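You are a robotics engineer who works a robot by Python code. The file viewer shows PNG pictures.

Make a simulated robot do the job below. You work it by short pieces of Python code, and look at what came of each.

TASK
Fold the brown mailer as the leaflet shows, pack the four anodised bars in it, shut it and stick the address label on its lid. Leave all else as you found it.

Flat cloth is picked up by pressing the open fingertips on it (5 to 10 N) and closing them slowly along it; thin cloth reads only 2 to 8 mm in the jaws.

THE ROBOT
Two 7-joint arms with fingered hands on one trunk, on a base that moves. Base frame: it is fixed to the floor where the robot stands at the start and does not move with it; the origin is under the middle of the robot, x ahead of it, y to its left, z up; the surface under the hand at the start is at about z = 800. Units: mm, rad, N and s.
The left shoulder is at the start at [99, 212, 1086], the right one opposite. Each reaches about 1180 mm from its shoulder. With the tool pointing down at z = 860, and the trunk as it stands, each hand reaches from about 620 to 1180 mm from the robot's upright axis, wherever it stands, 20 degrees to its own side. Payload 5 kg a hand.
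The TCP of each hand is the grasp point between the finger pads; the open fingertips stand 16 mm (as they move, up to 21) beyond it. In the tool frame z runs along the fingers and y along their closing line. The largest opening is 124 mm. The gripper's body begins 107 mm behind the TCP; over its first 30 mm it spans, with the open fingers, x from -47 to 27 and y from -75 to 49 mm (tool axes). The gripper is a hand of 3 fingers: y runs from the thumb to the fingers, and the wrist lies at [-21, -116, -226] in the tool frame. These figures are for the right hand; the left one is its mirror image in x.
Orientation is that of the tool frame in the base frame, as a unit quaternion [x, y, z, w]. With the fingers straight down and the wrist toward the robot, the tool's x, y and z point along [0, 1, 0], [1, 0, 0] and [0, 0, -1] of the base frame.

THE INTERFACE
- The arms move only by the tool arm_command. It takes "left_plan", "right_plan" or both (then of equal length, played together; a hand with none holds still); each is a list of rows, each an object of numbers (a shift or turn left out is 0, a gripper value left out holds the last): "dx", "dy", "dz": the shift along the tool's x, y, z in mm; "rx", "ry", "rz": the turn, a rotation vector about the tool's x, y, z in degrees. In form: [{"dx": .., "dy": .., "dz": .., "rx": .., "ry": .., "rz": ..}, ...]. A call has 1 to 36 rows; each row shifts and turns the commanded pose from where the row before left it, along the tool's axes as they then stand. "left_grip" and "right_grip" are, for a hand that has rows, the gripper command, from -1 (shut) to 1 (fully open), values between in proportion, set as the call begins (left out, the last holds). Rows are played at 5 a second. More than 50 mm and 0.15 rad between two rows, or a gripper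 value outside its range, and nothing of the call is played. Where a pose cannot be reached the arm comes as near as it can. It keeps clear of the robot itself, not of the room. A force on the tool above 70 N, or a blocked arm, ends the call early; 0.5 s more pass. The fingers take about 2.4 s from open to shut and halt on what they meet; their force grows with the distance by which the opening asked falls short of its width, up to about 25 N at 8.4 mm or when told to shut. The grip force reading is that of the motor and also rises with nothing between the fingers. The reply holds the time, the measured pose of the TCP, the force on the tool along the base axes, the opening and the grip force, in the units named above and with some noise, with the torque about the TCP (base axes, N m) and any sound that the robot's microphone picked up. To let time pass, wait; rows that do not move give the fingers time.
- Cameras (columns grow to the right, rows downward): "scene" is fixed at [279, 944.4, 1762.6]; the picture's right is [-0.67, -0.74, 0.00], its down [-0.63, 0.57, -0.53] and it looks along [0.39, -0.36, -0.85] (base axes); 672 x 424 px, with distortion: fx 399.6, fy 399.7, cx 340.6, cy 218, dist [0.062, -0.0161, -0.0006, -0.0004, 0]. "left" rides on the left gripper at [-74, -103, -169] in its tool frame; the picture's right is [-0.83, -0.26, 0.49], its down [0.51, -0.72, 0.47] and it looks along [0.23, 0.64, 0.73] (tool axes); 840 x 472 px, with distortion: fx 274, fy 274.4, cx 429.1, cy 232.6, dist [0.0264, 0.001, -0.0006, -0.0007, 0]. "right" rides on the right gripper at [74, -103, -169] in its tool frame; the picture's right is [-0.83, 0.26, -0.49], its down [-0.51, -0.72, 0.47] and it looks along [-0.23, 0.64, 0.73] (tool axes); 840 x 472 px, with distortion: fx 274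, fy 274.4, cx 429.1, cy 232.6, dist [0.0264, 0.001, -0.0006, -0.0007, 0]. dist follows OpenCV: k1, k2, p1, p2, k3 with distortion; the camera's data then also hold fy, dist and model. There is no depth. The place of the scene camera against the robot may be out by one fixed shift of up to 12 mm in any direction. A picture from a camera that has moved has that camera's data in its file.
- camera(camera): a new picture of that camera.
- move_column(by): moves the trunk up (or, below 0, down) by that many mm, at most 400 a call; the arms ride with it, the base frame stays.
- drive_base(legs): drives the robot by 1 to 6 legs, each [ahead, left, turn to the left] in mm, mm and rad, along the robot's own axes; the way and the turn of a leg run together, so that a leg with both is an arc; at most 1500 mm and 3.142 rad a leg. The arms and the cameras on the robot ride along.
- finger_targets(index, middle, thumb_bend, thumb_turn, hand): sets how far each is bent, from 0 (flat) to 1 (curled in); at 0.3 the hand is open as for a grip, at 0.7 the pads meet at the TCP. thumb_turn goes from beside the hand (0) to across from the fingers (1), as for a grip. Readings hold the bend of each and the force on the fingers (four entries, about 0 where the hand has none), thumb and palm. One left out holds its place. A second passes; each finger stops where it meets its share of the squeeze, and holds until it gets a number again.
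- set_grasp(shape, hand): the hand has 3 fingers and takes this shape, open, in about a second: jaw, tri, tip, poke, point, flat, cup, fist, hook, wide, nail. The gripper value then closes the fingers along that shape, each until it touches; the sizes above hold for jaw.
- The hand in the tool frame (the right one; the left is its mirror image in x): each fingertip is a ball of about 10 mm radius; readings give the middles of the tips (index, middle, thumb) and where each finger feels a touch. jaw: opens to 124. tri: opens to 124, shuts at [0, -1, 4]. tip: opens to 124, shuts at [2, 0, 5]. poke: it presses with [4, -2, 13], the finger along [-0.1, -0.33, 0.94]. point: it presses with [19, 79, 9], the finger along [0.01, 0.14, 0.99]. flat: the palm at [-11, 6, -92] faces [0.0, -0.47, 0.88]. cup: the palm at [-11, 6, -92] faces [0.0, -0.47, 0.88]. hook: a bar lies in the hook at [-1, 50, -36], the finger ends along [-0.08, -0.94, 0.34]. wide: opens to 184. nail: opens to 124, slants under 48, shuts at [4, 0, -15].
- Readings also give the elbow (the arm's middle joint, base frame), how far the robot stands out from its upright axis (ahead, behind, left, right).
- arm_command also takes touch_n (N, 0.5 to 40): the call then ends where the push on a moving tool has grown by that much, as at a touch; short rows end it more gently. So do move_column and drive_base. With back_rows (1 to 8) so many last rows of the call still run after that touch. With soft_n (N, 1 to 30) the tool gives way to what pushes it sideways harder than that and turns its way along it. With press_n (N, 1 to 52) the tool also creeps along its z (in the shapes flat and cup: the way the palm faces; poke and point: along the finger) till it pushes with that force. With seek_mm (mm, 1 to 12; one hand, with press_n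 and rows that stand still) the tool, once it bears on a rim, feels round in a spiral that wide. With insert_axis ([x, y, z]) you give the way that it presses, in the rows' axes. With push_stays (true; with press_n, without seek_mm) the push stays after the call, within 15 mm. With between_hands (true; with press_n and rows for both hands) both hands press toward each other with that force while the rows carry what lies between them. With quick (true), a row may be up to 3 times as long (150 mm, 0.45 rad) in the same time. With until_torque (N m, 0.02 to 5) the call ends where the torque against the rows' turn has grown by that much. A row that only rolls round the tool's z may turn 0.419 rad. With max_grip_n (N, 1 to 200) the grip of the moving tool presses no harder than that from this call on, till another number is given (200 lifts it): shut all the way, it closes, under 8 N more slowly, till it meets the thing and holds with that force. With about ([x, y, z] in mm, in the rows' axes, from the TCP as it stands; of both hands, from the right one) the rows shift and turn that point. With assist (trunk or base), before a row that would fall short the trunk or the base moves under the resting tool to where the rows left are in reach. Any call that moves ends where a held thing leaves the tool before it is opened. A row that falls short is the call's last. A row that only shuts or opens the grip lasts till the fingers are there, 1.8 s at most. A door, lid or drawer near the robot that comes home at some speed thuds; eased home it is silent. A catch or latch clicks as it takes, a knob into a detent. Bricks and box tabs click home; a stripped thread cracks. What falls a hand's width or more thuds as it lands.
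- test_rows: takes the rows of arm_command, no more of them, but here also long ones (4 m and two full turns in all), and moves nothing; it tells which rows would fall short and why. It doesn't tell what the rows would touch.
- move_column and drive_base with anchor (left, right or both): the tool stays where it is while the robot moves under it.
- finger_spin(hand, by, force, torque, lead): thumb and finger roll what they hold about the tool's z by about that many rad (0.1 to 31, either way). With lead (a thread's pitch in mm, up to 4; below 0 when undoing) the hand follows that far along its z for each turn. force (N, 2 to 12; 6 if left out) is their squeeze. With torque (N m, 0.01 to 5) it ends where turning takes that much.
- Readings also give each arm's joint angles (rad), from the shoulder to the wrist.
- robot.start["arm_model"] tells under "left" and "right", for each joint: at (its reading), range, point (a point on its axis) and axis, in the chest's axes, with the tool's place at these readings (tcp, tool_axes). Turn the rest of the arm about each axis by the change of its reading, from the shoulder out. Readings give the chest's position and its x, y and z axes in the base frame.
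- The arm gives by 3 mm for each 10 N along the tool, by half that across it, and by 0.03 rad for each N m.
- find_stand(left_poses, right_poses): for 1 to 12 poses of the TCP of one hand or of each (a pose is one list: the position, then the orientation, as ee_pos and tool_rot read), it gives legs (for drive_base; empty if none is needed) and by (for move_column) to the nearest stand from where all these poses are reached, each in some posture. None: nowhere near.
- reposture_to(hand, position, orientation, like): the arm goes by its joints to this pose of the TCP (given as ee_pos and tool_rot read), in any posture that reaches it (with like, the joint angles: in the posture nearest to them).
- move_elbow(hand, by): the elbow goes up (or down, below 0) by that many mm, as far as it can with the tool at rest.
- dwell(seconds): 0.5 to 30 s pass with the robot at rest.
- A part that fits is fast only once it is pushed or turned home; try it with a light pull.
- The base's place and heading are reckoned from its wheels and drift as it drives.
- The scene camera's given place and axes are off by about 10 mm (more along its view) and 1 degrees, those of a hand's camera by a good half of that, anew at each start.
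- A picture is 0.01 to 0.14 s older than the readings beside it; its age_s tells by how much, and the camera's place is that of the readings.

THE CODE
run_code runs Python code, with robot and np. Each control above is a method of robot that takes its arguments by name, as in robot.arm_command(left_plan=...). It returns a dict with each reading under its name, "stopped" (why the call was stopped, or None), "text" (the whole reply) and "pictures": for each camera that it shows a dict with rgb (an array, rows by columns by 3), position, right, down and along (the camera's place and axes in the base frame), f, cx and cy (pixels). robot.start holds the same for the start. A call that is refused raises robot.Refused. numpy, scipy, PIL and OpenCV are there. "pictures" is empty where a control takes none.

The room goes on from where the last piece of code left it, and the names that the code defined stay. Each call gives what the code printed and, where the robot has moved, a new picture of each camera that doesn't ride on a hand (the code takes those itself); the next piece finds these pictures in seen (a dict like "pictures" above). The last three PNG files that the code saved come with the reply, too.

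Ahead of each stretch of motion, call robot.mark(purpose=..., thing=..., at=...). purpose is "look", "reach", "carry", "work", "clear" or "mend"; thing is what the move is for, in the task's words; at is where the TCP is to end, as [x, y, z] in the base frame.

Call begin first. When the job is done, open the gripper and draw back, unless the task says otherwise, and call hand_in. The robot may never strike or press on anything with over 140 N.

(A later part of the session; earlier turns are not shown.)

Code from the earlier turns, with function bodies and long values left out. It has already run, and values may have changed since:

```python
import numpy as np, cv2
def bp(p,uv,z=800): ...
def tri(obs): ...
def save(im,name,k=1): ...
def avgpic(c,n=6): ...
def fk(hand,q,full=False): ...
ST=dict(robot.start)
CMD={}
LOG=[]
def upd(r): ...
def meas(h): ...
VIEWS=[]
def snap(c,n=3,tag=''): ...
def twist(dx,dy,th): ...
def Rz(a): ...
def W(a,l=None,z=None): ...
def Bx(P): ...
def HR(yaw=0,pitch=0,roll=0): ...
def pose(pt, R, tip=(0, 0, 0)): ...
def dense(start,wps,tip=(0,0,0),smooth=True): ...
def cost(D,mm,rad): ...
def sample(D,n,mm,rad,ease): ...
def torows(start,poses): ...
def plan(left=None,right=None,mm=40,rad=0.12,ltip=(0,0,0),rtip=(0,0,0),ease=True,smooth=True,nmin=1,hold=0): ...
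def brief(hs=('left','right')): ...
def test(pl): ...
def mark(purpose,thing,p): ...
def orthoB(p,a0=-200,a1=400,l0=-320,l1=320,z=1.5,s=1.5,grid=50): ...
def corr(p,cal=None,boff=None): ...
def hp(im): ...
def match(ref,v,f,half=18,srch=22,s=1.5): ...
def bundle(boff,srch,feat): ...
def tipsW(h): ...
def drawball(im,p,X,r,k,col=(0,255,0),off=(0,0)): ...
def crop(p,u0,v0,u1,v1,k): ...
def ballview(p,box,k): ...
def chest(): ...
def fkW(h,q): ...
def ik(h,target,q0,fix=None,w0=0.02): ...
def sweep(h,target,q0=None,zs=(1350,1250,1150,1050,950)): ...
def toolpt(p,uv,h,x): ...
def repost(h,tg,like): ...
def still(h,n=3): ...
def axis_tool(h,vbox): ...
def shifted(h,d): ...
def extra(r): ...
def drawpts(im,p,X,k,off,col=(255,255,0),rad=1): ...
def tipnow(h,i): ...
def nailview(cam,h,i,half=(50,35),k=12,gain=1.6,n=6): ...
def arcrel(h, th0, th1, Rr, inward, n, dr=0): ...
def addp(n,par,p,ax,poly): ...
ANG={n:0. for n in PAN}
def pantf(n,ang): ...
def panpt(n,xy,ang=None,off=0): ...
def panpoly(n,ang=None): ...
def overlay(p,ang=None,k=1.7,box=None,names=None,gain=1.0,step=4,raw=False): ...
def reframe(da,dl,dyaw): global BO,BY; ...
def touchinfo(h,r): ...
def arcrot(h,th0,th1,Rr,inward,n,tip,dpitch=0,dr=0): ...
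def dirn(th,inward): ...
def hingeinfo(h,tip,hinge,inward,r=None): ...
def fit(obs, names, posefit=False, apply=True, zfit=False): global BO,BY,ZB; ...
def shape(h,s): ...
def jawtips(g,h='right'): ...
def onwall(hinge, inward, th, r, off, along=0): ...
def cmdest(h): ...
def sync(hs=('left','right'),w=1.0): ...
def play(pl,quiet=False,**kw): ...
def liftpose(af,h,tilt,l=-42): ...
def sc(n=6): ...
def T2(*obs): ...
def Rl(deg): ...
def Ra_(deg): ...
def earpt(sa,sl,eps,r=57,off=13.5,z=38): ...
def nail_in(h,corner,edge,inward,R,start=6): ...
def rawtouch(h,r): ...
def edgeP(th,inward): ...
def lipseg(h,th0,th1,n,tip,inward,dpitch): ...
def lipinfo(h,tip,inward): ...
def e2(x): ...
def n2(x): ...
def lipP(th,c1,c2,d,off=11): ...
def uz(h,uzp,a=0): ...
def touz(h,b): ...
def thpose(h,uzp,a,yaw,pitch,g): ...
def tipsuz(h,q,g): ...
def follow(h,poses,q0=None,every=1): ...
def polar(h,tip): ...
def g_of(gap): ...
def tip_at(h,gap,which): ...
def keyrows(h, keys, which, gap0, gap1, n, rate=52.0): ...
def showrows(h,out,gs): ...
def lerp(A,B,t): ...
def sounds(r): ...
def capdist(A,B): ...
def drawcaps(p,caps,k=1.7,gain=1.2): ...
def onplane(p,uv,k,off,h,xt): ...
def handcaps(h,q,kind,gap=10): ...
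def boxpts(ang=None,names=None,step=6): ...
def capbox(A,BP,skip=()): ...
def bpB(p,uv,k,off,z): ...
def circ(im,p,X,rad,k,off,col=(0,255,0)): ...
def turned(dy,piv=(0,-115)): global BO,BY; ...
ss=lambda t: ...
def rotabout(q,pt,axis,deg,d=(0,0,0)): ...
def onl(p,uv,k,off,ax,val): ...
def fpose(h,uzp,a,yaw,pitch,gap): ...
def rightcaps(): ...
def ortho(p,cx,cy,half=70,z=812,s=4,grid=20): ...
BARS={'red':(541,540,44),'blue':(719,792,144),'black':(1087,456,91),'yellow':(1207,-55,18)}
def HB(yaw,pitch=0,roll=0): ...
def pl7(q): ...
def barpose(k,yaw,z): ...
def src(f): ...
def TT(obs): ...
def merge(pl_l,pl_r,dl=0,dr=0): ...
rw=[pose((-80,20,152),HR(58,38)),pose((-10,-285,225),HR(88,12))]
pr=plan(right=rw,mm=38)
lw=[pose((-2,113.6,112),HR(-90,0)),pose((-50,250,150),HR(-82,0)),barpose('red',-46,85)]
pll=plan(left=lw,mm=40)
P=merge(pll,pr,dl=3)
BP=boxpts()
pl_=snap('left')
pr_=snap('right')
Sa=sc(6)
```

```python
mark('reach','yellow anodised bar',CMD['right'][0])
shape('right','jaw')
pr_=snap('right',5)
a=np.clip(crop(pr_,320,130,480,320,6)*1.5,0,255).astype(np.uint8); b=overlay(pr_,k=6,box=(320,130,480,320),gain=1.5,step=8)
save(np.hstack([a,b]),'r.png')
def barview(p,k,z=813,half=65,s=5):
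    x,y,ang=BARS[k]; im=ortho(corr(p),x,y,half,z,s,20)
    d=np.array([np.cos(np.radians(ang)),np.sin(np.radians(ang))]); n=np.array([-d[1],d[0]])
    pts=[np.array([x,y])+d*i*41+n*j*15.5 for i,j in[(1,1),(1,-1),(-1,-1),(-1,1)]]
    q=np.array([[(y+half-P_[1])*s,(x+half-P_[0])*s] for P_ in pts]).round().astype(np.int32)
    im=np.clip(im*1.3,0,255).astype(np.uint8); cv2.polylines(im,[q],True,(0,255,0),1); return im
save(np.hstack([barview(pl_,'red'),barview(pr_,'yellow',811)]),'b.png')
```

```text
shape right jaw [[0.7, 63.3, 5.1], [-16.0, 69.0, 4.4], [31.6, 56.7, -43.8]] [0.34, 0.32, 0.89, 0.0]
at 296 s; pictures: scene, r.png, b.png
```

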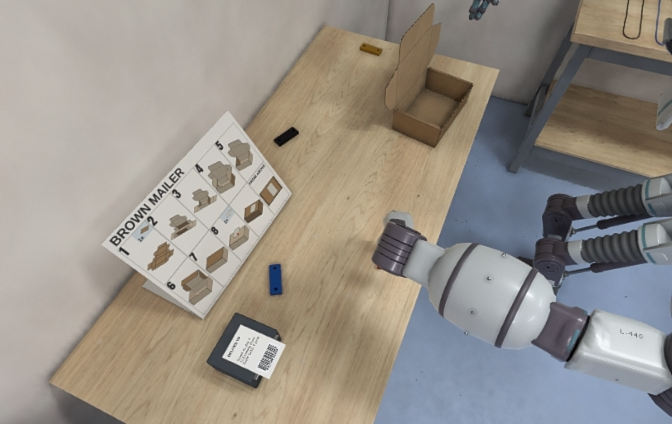

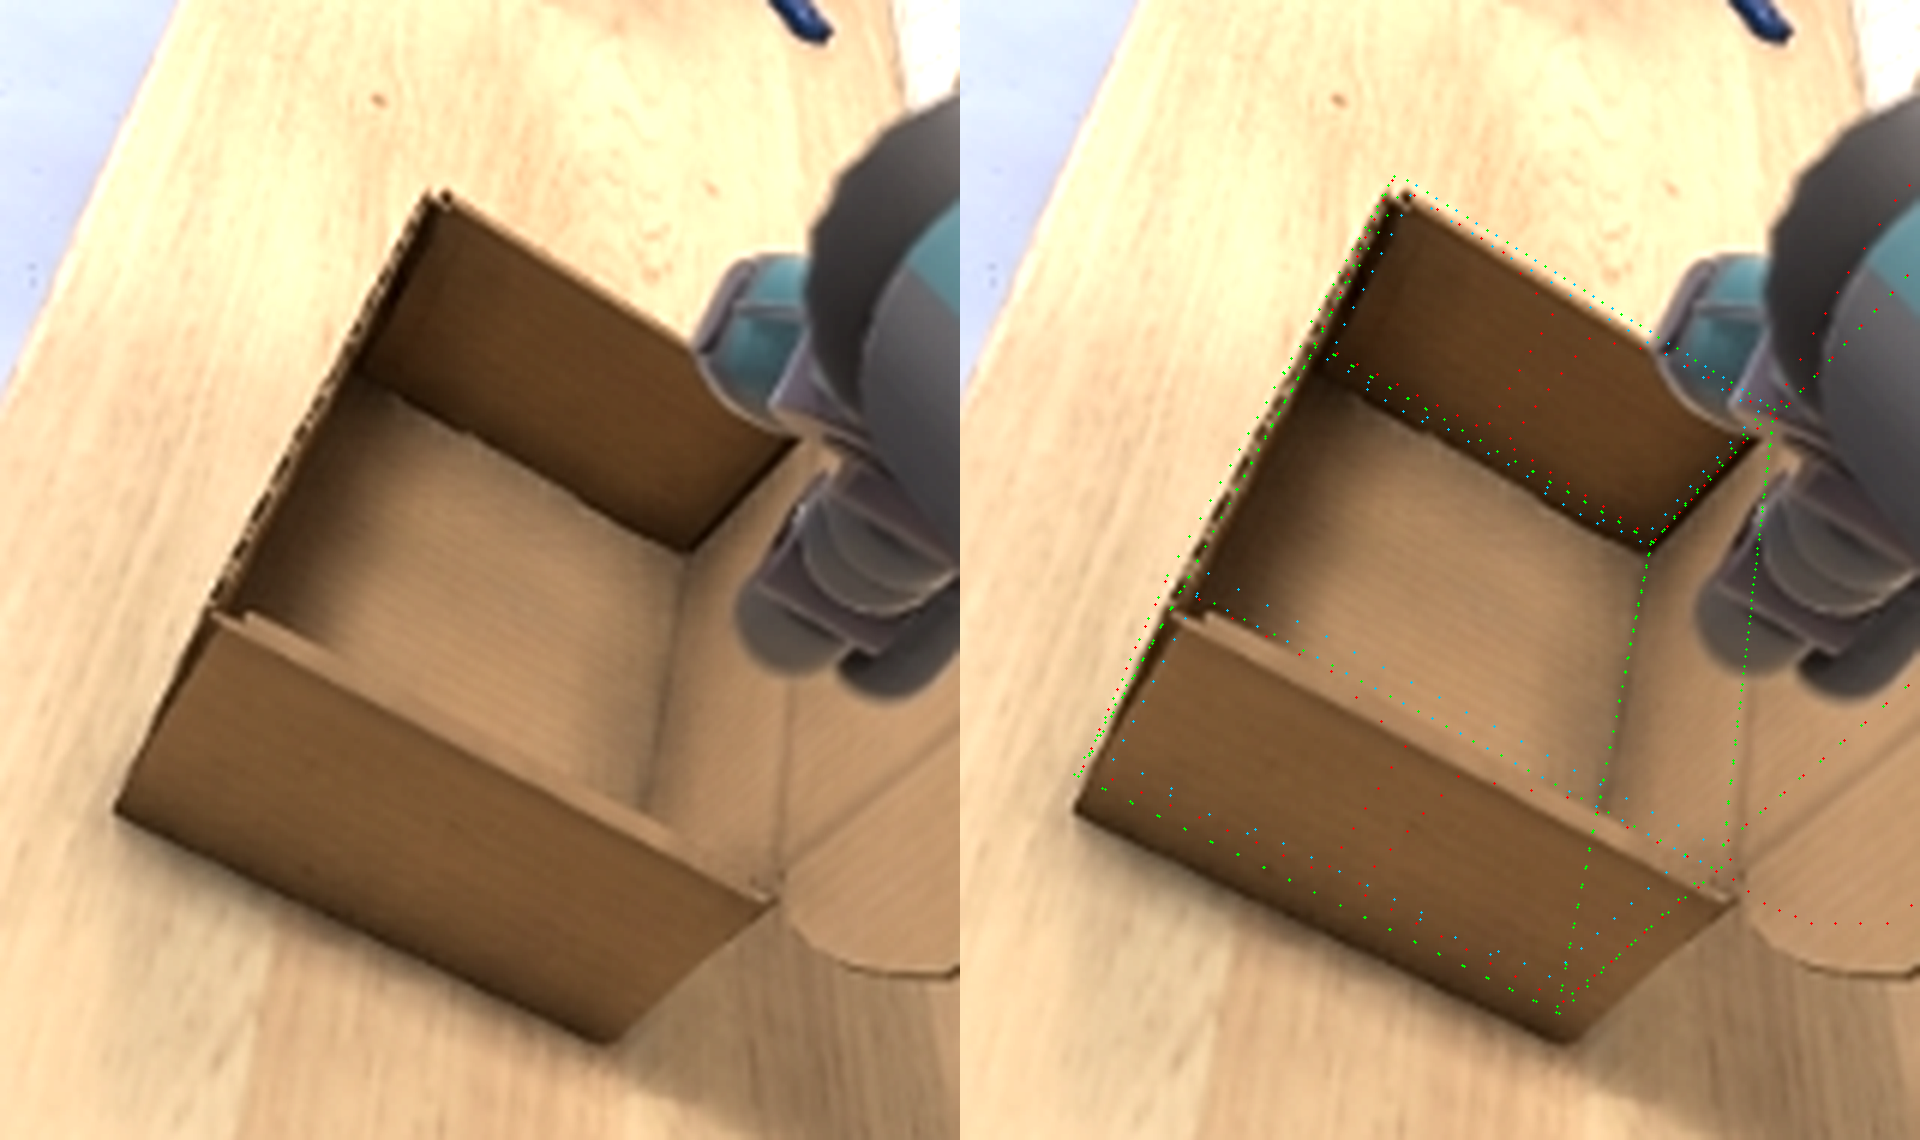

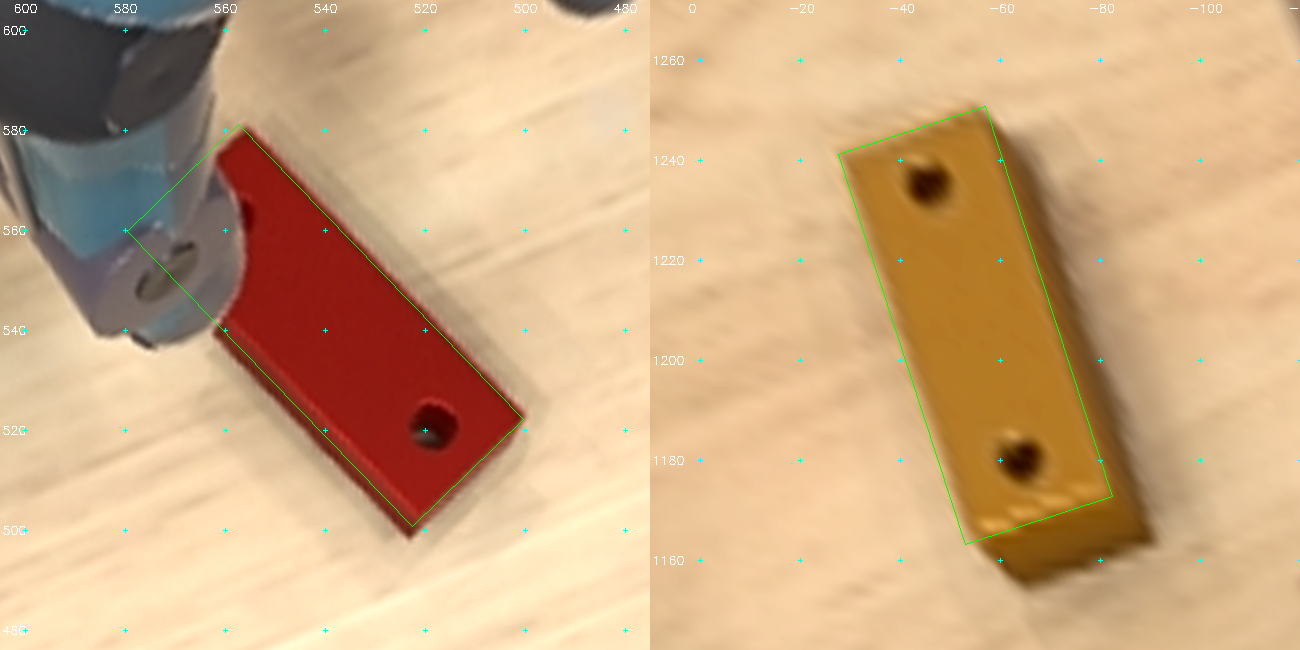

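```python
print({k:ST[k] for k in ST if k.startswith('right') })
save(pr_['rgb'],'r.png',1.8)
Sa=sc(6); save(crop(Sa,440,0,560,60,10),'s.png')
import re
for t in LOG:
    m=re.search(r'time_s: (\S+)',t); b=re.search(r'right_bend: (.*)',t); s_=re.search(r'right_shape: (.*)',t); f=re.search(r'right_fingertips: (.*)',t)
    if b and s_.group(1)!='jaw' and float(m.group(1))>215: print(m.group(1),s_.group(1),b.group(1),f.group(1))
```

```text
{'right_ee_pos': [885.2, -224.4, 1025.2], 'right_tool_rot': [-0.101, 0.99, 0.1, -0.016], 'right_contact_force': [0.6, 0.0, 0.4], 'right_ft_torque': [-0.01, -0.04, 0.01], 'right_finger_gap': 50.1, 'right_gripper_force': 0.1, 'right_shape': 'jaw', 'right_bend': [0.34, 0.32, 0.89, 0.0], 'right_finger forces': [0.1, 0.0, 0.0, 0.0, 0.1, 0.1], 'right_fingertips': [[0.7, 63.3, 5.1], [-16.0, 69.0, 4.4], [31.6, 56.7, -43.8]], 'right_joint angles': [2.0, 1.384, -1.443, 1.936, 2.258, -1.084, -0.991], 'right_elbow': [651.7, -711.0, 1201.7], "right joints allow a turn about the tool's z of": [3.316, -2.443], 'right_mean force': [0.11, -1.92, 21.64], 'right_touch': [[7.9, 5.0, 14.7], None, None], 'right_still pressing with': 22}
261.9 poke [0.6, 0.93, 0.0, 0.09] [[2.2, 15.4, 6.9], [-13.1, -3.9, -56.0], [52.4, 46.0, -36.8]]
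263.6 poke [0.62, 0.93, 0.0, 0.1] [[3.1, 13.2, 7.3], [-13.1, -3.9, -56.0], [51.5, 45.3, -37.0]]
268.1 poke [0.71, 0.93, 0.0, 0.08] [[5.1, -0.8, 2.9], [-13.1, -3.9, -56.0], [52.7, 43.8, -37.5]]
269.3 poke [0.71, 0.93, 0.0, 0.09] [[5.1, -0.8, 2.9], [-13.1, -3.9, -56.0], [52.7, 43.8, -37.5]]
272.5 poke [0.71, 0.93, 0.0, 0.1] [[5.1, 0.2, 4.2], [-13.1, -3.9, -56.0], [51.6, 44.0, -36.7]]
274.9 poke [0.71, 0.93, 0.0, 0.09] [[5.1, 0.2, 4.2], [-13.1, -3.9, -56.0], [53.1, 44.5, -36.4]]
277.2 poke [0.71, 0.93, 0.0, 0.09] [[5.5, 1.6, 4.4], [-13.1, -3.9, -56.0], [53.1, 44.5, -36.4]]
281.1 poke [0.71, 0.93, 0.0, 0.09] [[3.8, 0.3, 3.2], [-13.1, -3.9, -56.0], [53.1, 44.5, -36.4]]
283.3 poke [0.71, 0.93, 0.0, 0.09] [[3.8, 0.3, 3.2], [-13.1, -3.9, -56.0], [53.1, 44.5, -36.4]]
285.2 poke [0.71, 0.93, 0.0, 0.1] [[3.8, 0.3, 3.2], [-13.1, -3.9, -56.0], [51.4, 44.5, -37.1]]
288.2 poke [0.65, 0.93, 0.0, 0.1] [[2.5, 9.6, 6.4], [-13.1, -3.9, -56.0], [50.6, 45.1, -36.2]]
290.3 poke [0.64, 0.93, 0.0, 0.11] [[2.5, 11.3, 6.4], [-13.1, -3.9, -56.0], [51.3, 43.9, -35.9]]
294.9 poke [0.64, 0.93, 0.0, 0.11] [[3.3, 12.7, 7.0], [-13.1, -3.9, -56.0], [50.9, 45.8, -35.7]]
at 298 s; pictures: r.png, s.png
```

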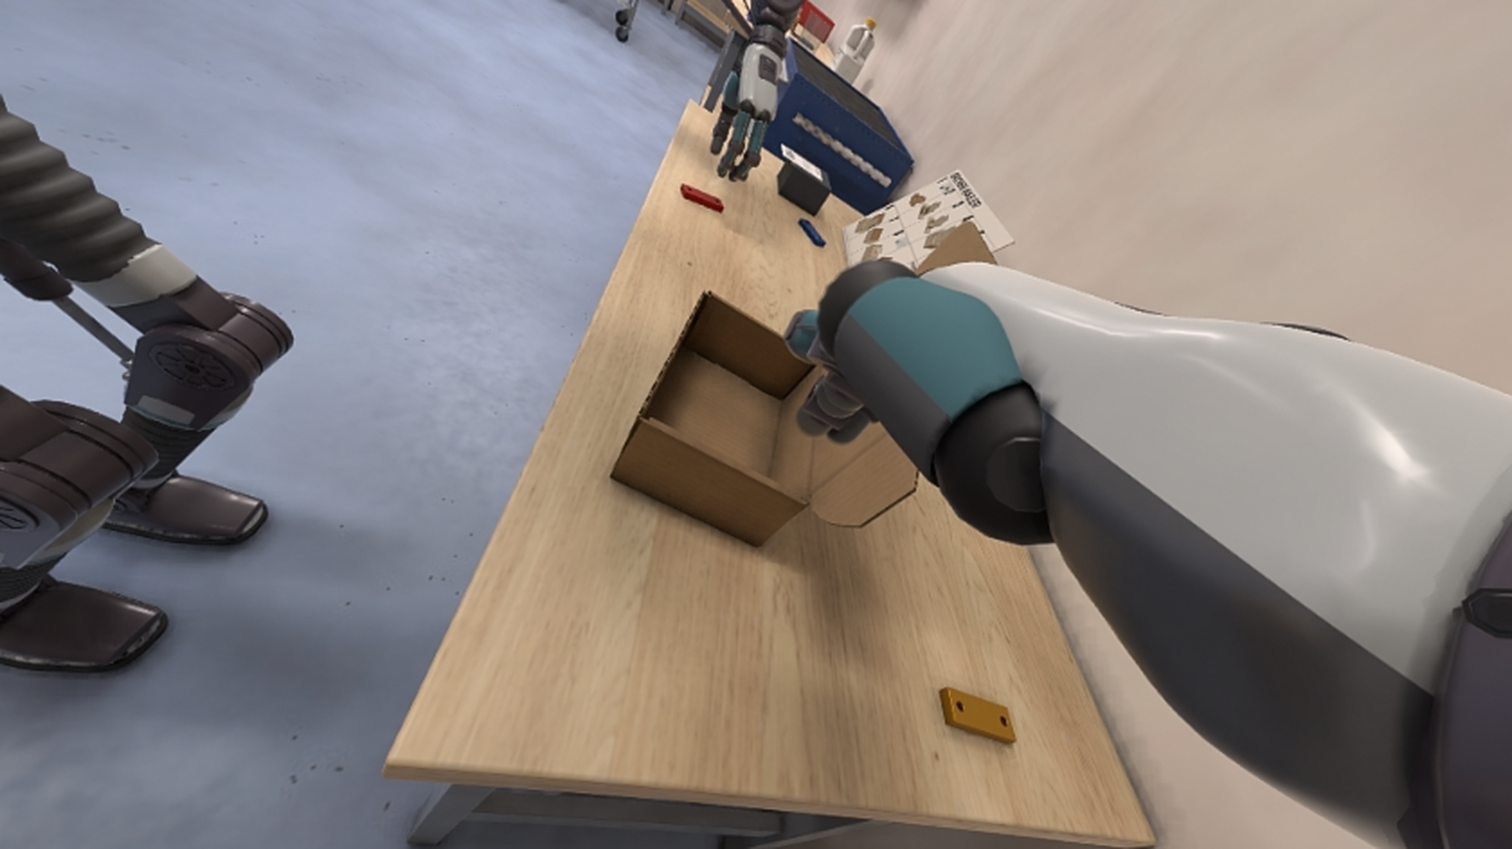

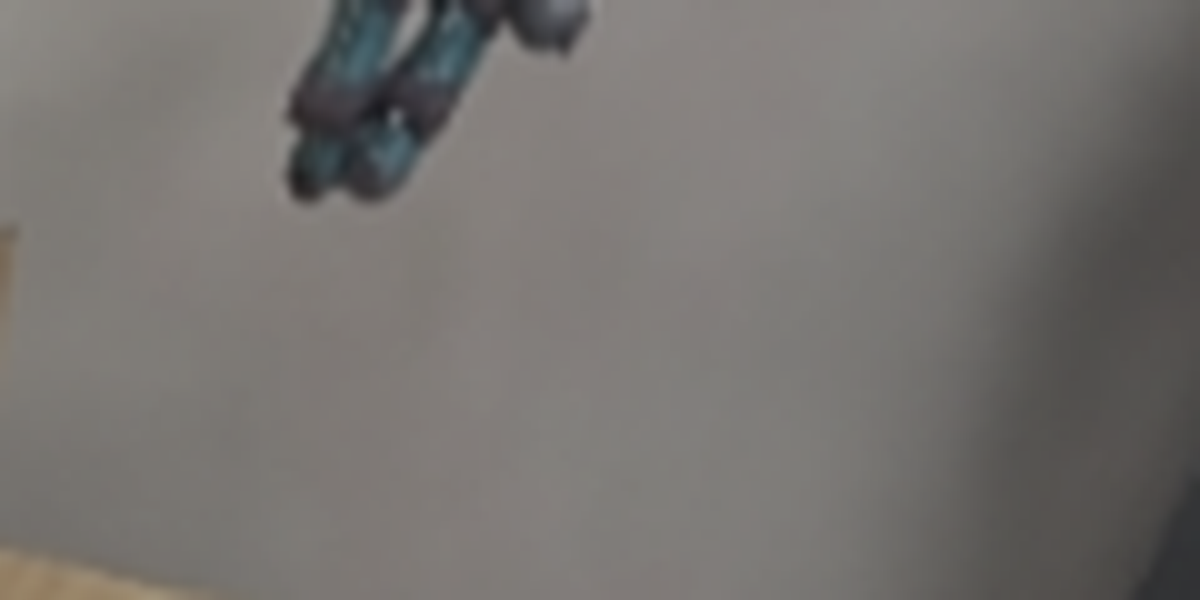

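```python
r=robot.camera(camera='right'); print(r['text'][:1500]); save(r['pictures']['right']['rgb'],'r.png',1.5)
for t in LOG:
    m=re.search(r'time_s: (\S+)',t); b=re.search(r'right_bend: (.*)',t); s_=re.search(r'right_shape: (.*)',t); f=re.search(r'right_fingertips: (.*)',t)
    if b and (float(m.group(1))>235 and float(m.group(1))<262 or float(m.group(1))<30): print(m.group(1),s_.group(1),b.group(1),f.group(1))
```

```text
taken
10.4 nail [0.65, 0.93, 0.46, 1.0] [[2.8, 33.1, -14.3], [-12.7, -4.4, -56.8], [2.2, -34.2, -16.4]]
12.7 nail [0.65, 0.93, 0.46, 1.0] [[2.8, 33.1, -14.3], [-12.7, -4.4, -56.8], [2.2, -34.2, -16.4]]
23.7 nail [0.65, 0.93, 0.46, 1.0] [[2.8, 33.1, -14.3], [-12.7, -4.4, -56.8], [2.2, -34.2, -16.4]]
25.4 nail [0.65, 0.93, 0.46, 1.0] [[2.8, 33.1, -14.3], [-12.7, -4.4, -56.8], [2.2, -34.2, -16.4]]
27.7 nail [0.64, 0.93, 0.46, 1.0] [[2.8, 33.1, -14.3], [-12.7, -4.4, -56.8], [2.2, -34.2, -16.4]]
29.2 nail [0.64, 0.93, 0.46, 1.0] [[2.8, 33.1, -14.3], [-12.7, -4.4, -56.8], [2.2, -34.2, -16.4]]
236.1 jaw [0.65, 0.67, 0.68, 1.0] [[8.9, 18.3, 4.7], [-15.0, 14.8, 3.3], [0.3, -11.3, 4.0]]
237.2 jaw [0.66, 0.68, 0.68, 1.0] [[7.8, 16.7, 5.4], [-15.3, 14.9, 4.0], [0.0, -12.4, 3.3]]
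238.4 jaw [0.66, 0.69, 0.69, 1.0] [[7.8, 16.7, 5.4], [-15.0, 11.8, 4.4], [0.4, -10.7, 2.9]]
239.3 jaw [0.66, 0.69, 0.69, 1.0] [[8.9, 14.4, 4.7], [-14.0, 13.5, 4.3], [0.0, -12.4, 2.8]]
241.5 jaw [0.67, 0.69, 0.69, 1.0] [[8.0, 14.4, 5.2], [-14.7, 11.4, 4.6], [-0.6, -11.9, 2.3]]
245.5 jaw [0.61, 0.61, 0.62, 1.0] [[7.8, 23.4, 4.5], [-16.0, 23.3, 5.4], [-0.8, -23.9, 3.9]]
248.6 jaw [0.7, 0.7, 0.67, 1.0] [[6.6, 9.9, 4.7], [-16.0, 10.0, 4.9], [0.1, -14.1, 2.6]]
250.2 jaw [0.7, 0.69, 0.67, 1.0] [[6.6, 9.9, 4.7], [-16.0, 10.0, 4.9], [0.4, -13.5, 3.5]]
252.6 jaw [0.7, 0.7, 0.67, 1.0] [[6.6, 9.9, 4.7], [-16.0, 10.0, 4.9], [0.0, -14.0, 3.4]]
255.6 jaw [0.61, 0.61, 0.6, 1.0] [[8.2, 24.2, 4.8], [-16.1, 24.0, 5.1], [-0.1, -25.8, 3.0]]
261.9 poke [0.6, 0.93, 0.0, 0.09] [[2.2, 15.4, 6.9], [-13.1, -3.9, -56.0], [52.4, 46.0, -36.8]]
at 300 s; pictures: r.png
```

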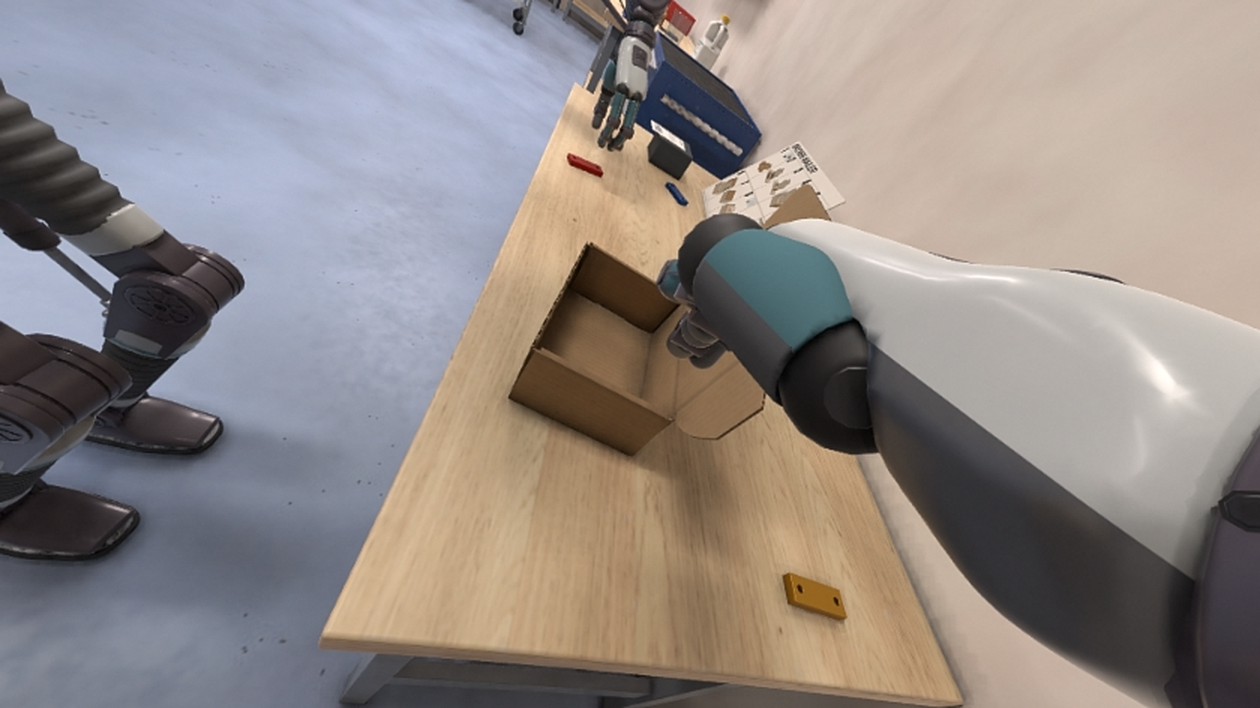

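```python
mark('mend','right thumb caught beside the index finger',CMD['right'][0])
r=upd(robot.finger_targets(hand='right',index=0.1,middle=0.1,thumb_bend=0.0,thumb_turn=1.0)); extra(r)
print(ST['right_bend'],ST['right_fingertips'],ST['right_finger forces'],ST['right_shape'])
save(snap('right',1)['rgb'],'r.png',1.5)
```

```text
>> left_mean force: [-0.11, 0.05, -0.17] | right_mean force: [0.1, -0.03, -0.11]
[0.33, 0.18, 0.33, 0.43] [[9.6, 64.1, 6.1], [-15.5, 97.9, -3.4], [80.1, -20.4, -14.2]] [0.0, 0.0, 0.0, 0.0, 0.1, 0.0] fingers
at 302 s; pictures: scene, r.png
```

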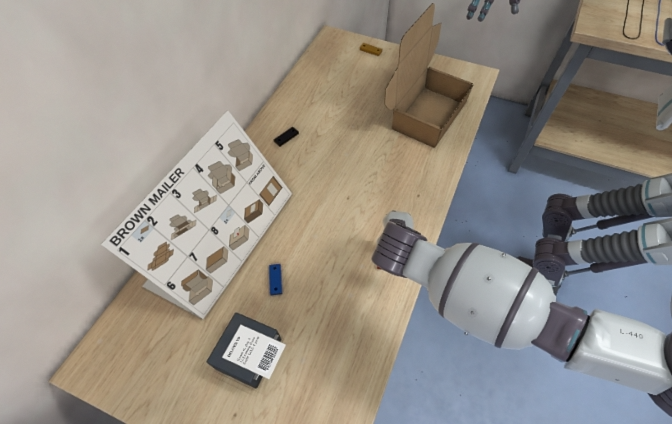

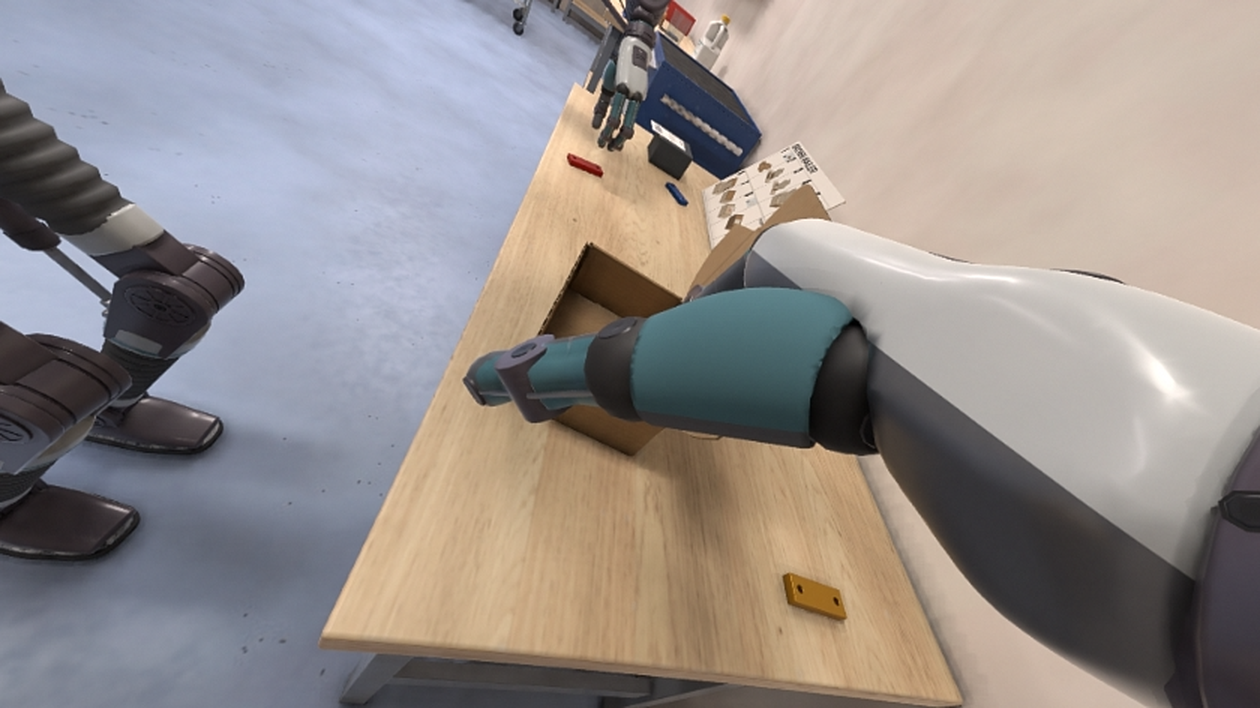

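```python
shape('right','jaw'); print(ST['right_finger_gap'])
pr_=snap('right',4)
save(pr_['rgb'],'r.png',1.5)
```

```text
shape right jaw [[9.4, 69.9, 4.2], [-15.1, 71.8, 5.6], [0.9, -73.5, 1.3]] [0.3, 0.3, 0.29, 0.97]
122.9
at 303 s; pictures: scene, r.png
```

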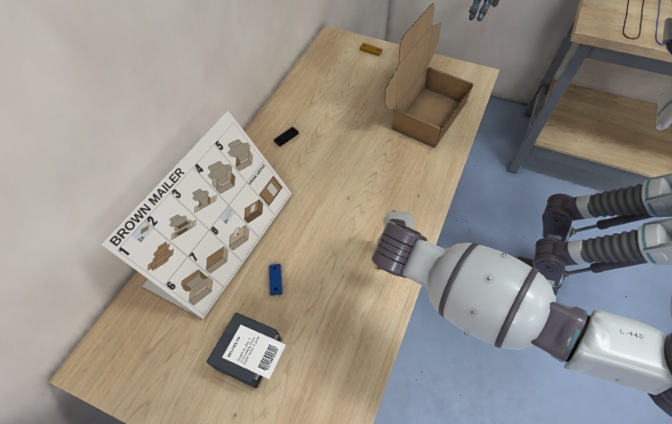

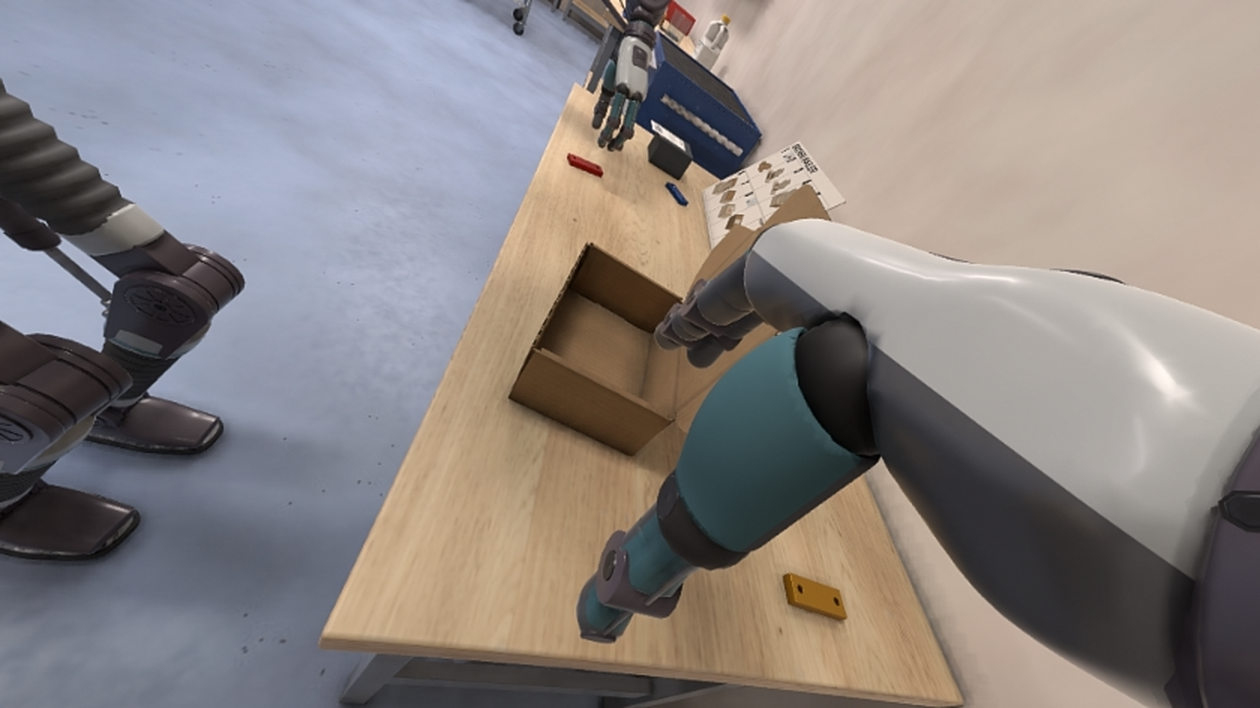

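```python
pl_=snap('left',4)
a=np.clip(crop(pl_,290,0,490,120,6)*1.4,0,255).astype(np.uint8); b=overlay(pl_,k=6,box=(290,0,490,120),gain=1.4,step=8)
save(np.vstack([a,b]),'l.png')
Sa=sc(8); save(np.clip(crop(Sa,375,0,485,155,8)*1.3,0,255).astype(np.uint8),'s.png')
```

```text
at 303 s; pictures: l.png, s.png
```

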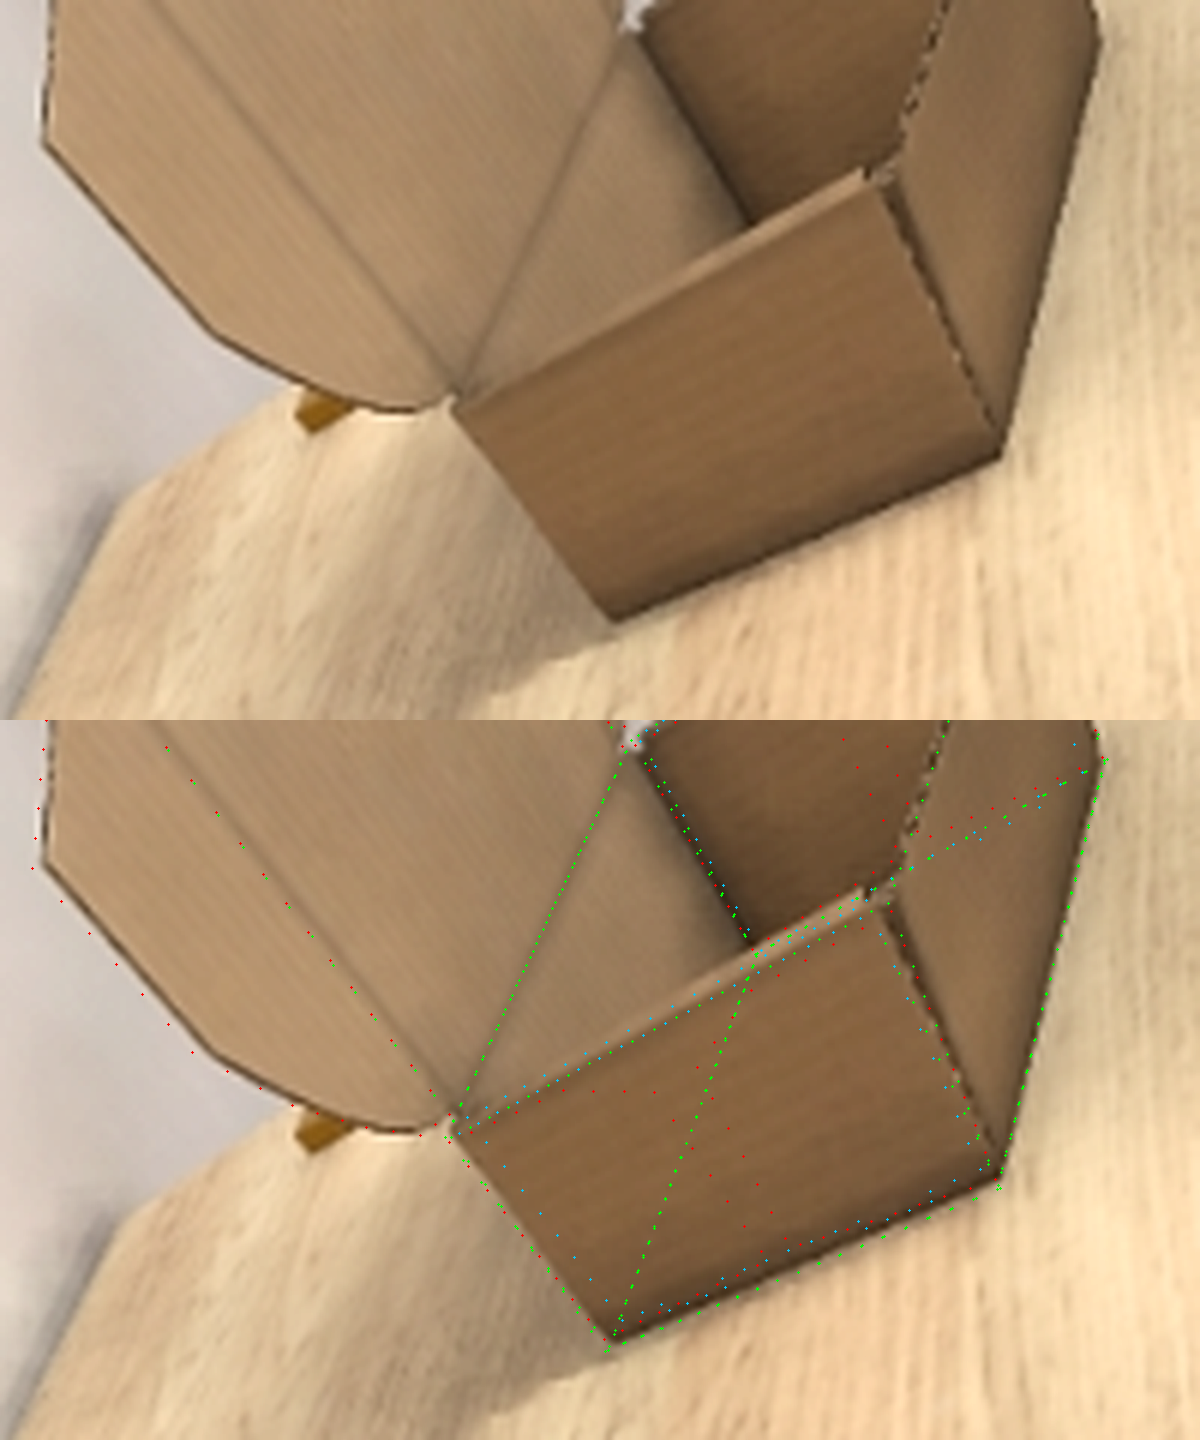

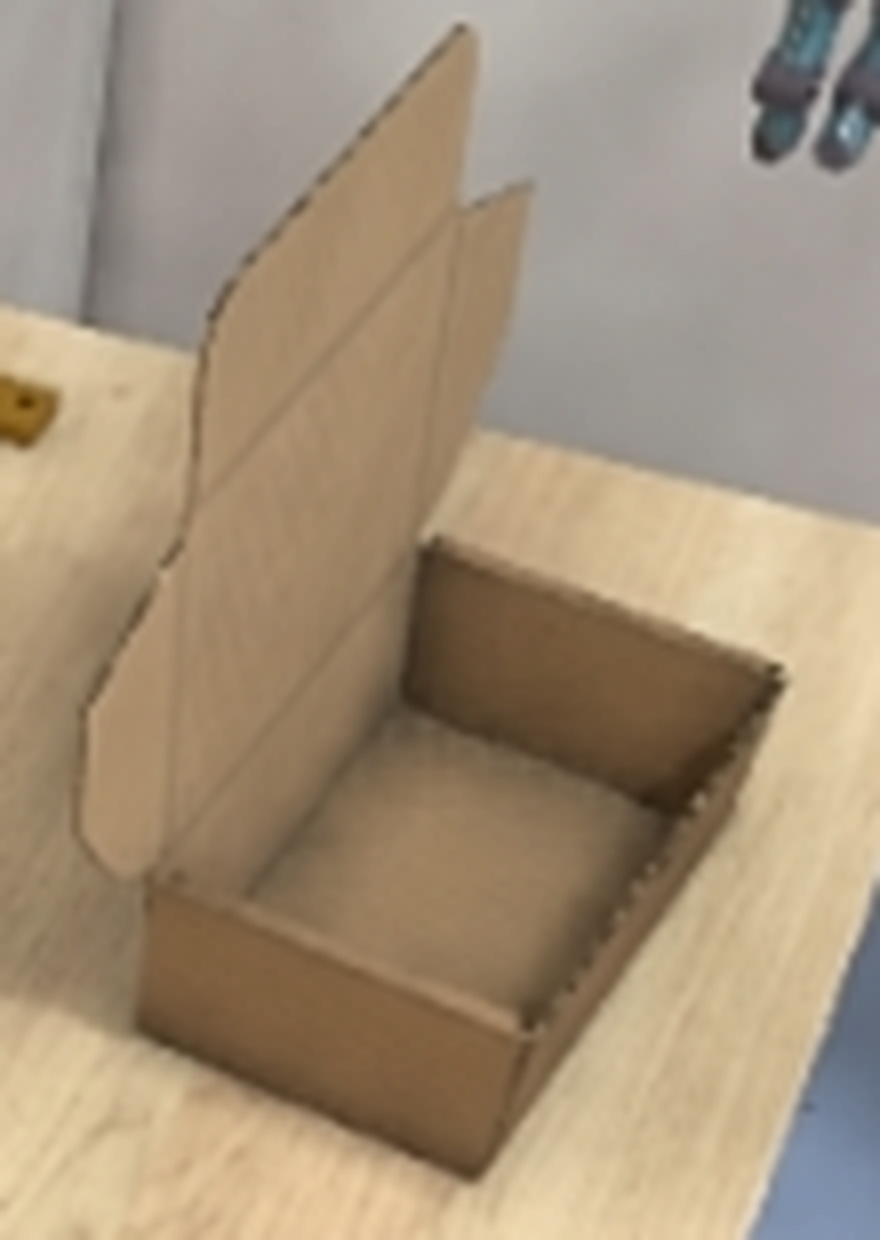

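```python
oL=(290,0); oR=(320,130); oS=(375,0)
obsL=[(pl_,'sideL',(77.5,118),(613,622),6,oL),(pl_,'sideL',(-77.5,118),(1000,457),6,oL),(pl_,'sideL',(77.5,199),(453,408),6,oL),(pl_,'sideL',(-77.5,199),(880,190),6,oL),(pl_,'base',(-76.5,-118),(1100,42),6,oL),(pl_,'dfL',(275,179),(44,145),6,oL),(pl_,'dfL',(227,179),(212,335),6,oL)]
obsR=[(pr_,'sideR',(-77.5,-118),(115,808),6,oR),(pr_,'sideR',(77.5,-118),(610,1046),6,oR),(pr_,'sideR',(-77.5,-199),(215,617),6,oR),(pr_,'sideR',(77.5,-199),(775,905),6,oR),(pr_,'sideL',(-77.5,199),(445,190),6,oR)]
obsS=[(Sa,'sideL',(77.5,118),(138,1027),8,oS),(Sa,'sideL',(-77.5,118),(475,1180),8,oS),(Sa,'sideR',(-77.5,-199),(780,665),8,oS),(Sa,'sideR',(77.5,-199),(435,537),8,oS),(Sa,'dfR',(275,-179),(535,182),8,oS),(Sa,'dfR',(300,-107.5),(462,210),8,oS),(Sa,'dfL',(275,179),(85,712),8,oS)]
fit(obsL,['back'],True,False); fit(obsR,[],True,False); fit(obsS,['back'],True,False); fit(obsL+obsR+obsS,['back'],True,False)
```

```text
{'back': np.float64(87.7), 'da': np.float64(0.4), 'dl': np.float64(-1.9), 'dyaw': np.float64(0.9)} res [-0.6, 1.1, 1.0, 0.5, 0.4, 1.1, -0.4, -1.2, 0.1, -0.4, -0.4, -0.8, -1.8, -1.4]
{'da': np.float64(2.9), 'dl': np.float64(-9.7), 'dyaw': np.float64(0.6)} res [-0.2, 0.2, -0.5, -0.2, 1.7, 0.8, -2.3, -0.8, 0.1, 1.0]
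{'back': np.float64(86.6), 'da': np.float64(3.3), 'dl': np.float64(-11.0), 'dyaw': np.float64(0.4)} res [-0.1, -0.3, 0.5, -0.3, 0.0, 0.2, -0.1, -0.4, 0.1, -0.1, 0.0, 0.7, -0.4, 0.2]
{'back': np.float64(86.8), 'da': np.float64(3.0), 'dl': np.float64(-8.8), 'dyaw': np.float64(0.5)} res [-0.9, -0.8, -0.1, -1.1, 0.3, -0.7, -1.3, -2.6, -0.3, -1.6, -1.0, -1.4, -2.5, -2.6, 0.1, -0.2, -0.4, -0.7, 2.0, 0.4, -2.2, -1.2, 0.3, 0.8, -0.3, 0.2, 0.4, 0.2, -0.3, 0.5, -0.5, 0.0, -0.1, 0.4, -0.1, 1.2, -0.3, 0.9]
at 303 s; pictures: none, as the robot has not moved
```

```python
reframe(2.5,-8,0.5); ANG['back']=87.0
BARS['red']=(541.2,539.5,44)
sync(['left'])
mark('reach','red anodised bar',barpose('red',-46,20)[0])
r=play(plan(left=[barpose('red',-46,25)],mm=25,nmin=3),quiet=True); brief(['left'])
r=play(plan(left=[barpose('red',-46,15)],mm=2.5,ease=False),touch_n=2.0); touchinfo('left',r)
```

```text
L t=303.9 tcp[-163.8  546.    23. ] err[-0.6 -0.4 -1.1] 0.1deg F[-0.2  0.  -0.7] gap 57.3 ff[0.0, 0.0, 0.1, 0.0, 0.0, 0.0]
   tips[[-151.5, 508.7, 17.9], [-132.0, 520.0, 17.6], [-182.2, 580.3, 19.9]] q[1.251, 1.518, -1.037, 1.719, 2.131, -0.993, -1.274] elb[-629.  645.  377.]
  >> left_touch: [[-14.1, 39.6, 16.3], -, -]
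  STOPPED: stopped in row 4 (left hand): the force on the tool changed by as much as was asked; the commanded pose now lies on the row's line, as far along as th
L t=305.5 tcp[-162.   547.6   16.5] err[0.7 0.8 1.5] 0.2deg F[-0.7 -0.9 -0.2] gap 57.3 ff[0.3, 0.0, 0.1, 0.0, 0.0, 0.0]
   tips[[-149.6, 510.3, 11.4], [-130.2, 521.6, 11.1], [-180.4, 581.9, 13.4]] q[1.243, 1.51, -1.038, 1.71, 2.131, -0.986, -1.283] elb[-625.  646.  375.]
  touch left 0 rel ball (box axes) [ -4.7  -4.1 -11.1] at [-1.543e+02  5.062e+02  3.000e-01]
at 305 s; pictures: scene
```

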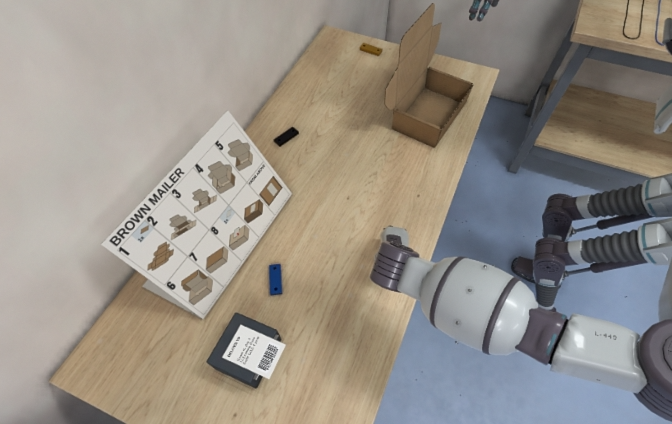

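```python
tg=barpose('red',-46,17.5)
r=play({'left':[tg]*3},left_grip=-1,max_grip_n=14); touchinfo('left',r); print(ST['left_gripper_force'])
pl_=snap('left',2); save(crop(pl_,300,180,600,400,4),'l.png')
```

```text
>> left_mean force: [-0.35, -0.03, 0.06] | right_mean force: [-0.01, 0.16, -0.38]
L t=306.5 tcp[-164.   545.6   17.7] err[-1.3 -1.2  0.2] 0.2deg F[-0.3  0.4 -0.1] gap 39.9 ff[0.0, 0.0, 0.0, 0.0, 0.0, 0.0]
   tips[[-157.0, 517.7, 13.3], [-138.2, 531.4, 12.9], [-179.4, 572.9, 14.4]] q[1.241, 1.515, -1.038, 1.717, 2.131, -0.983, -1.281] elb[-630.  644.  378.]
  no touch left
0.0
at 307 s; pictures: scene, l.png
```

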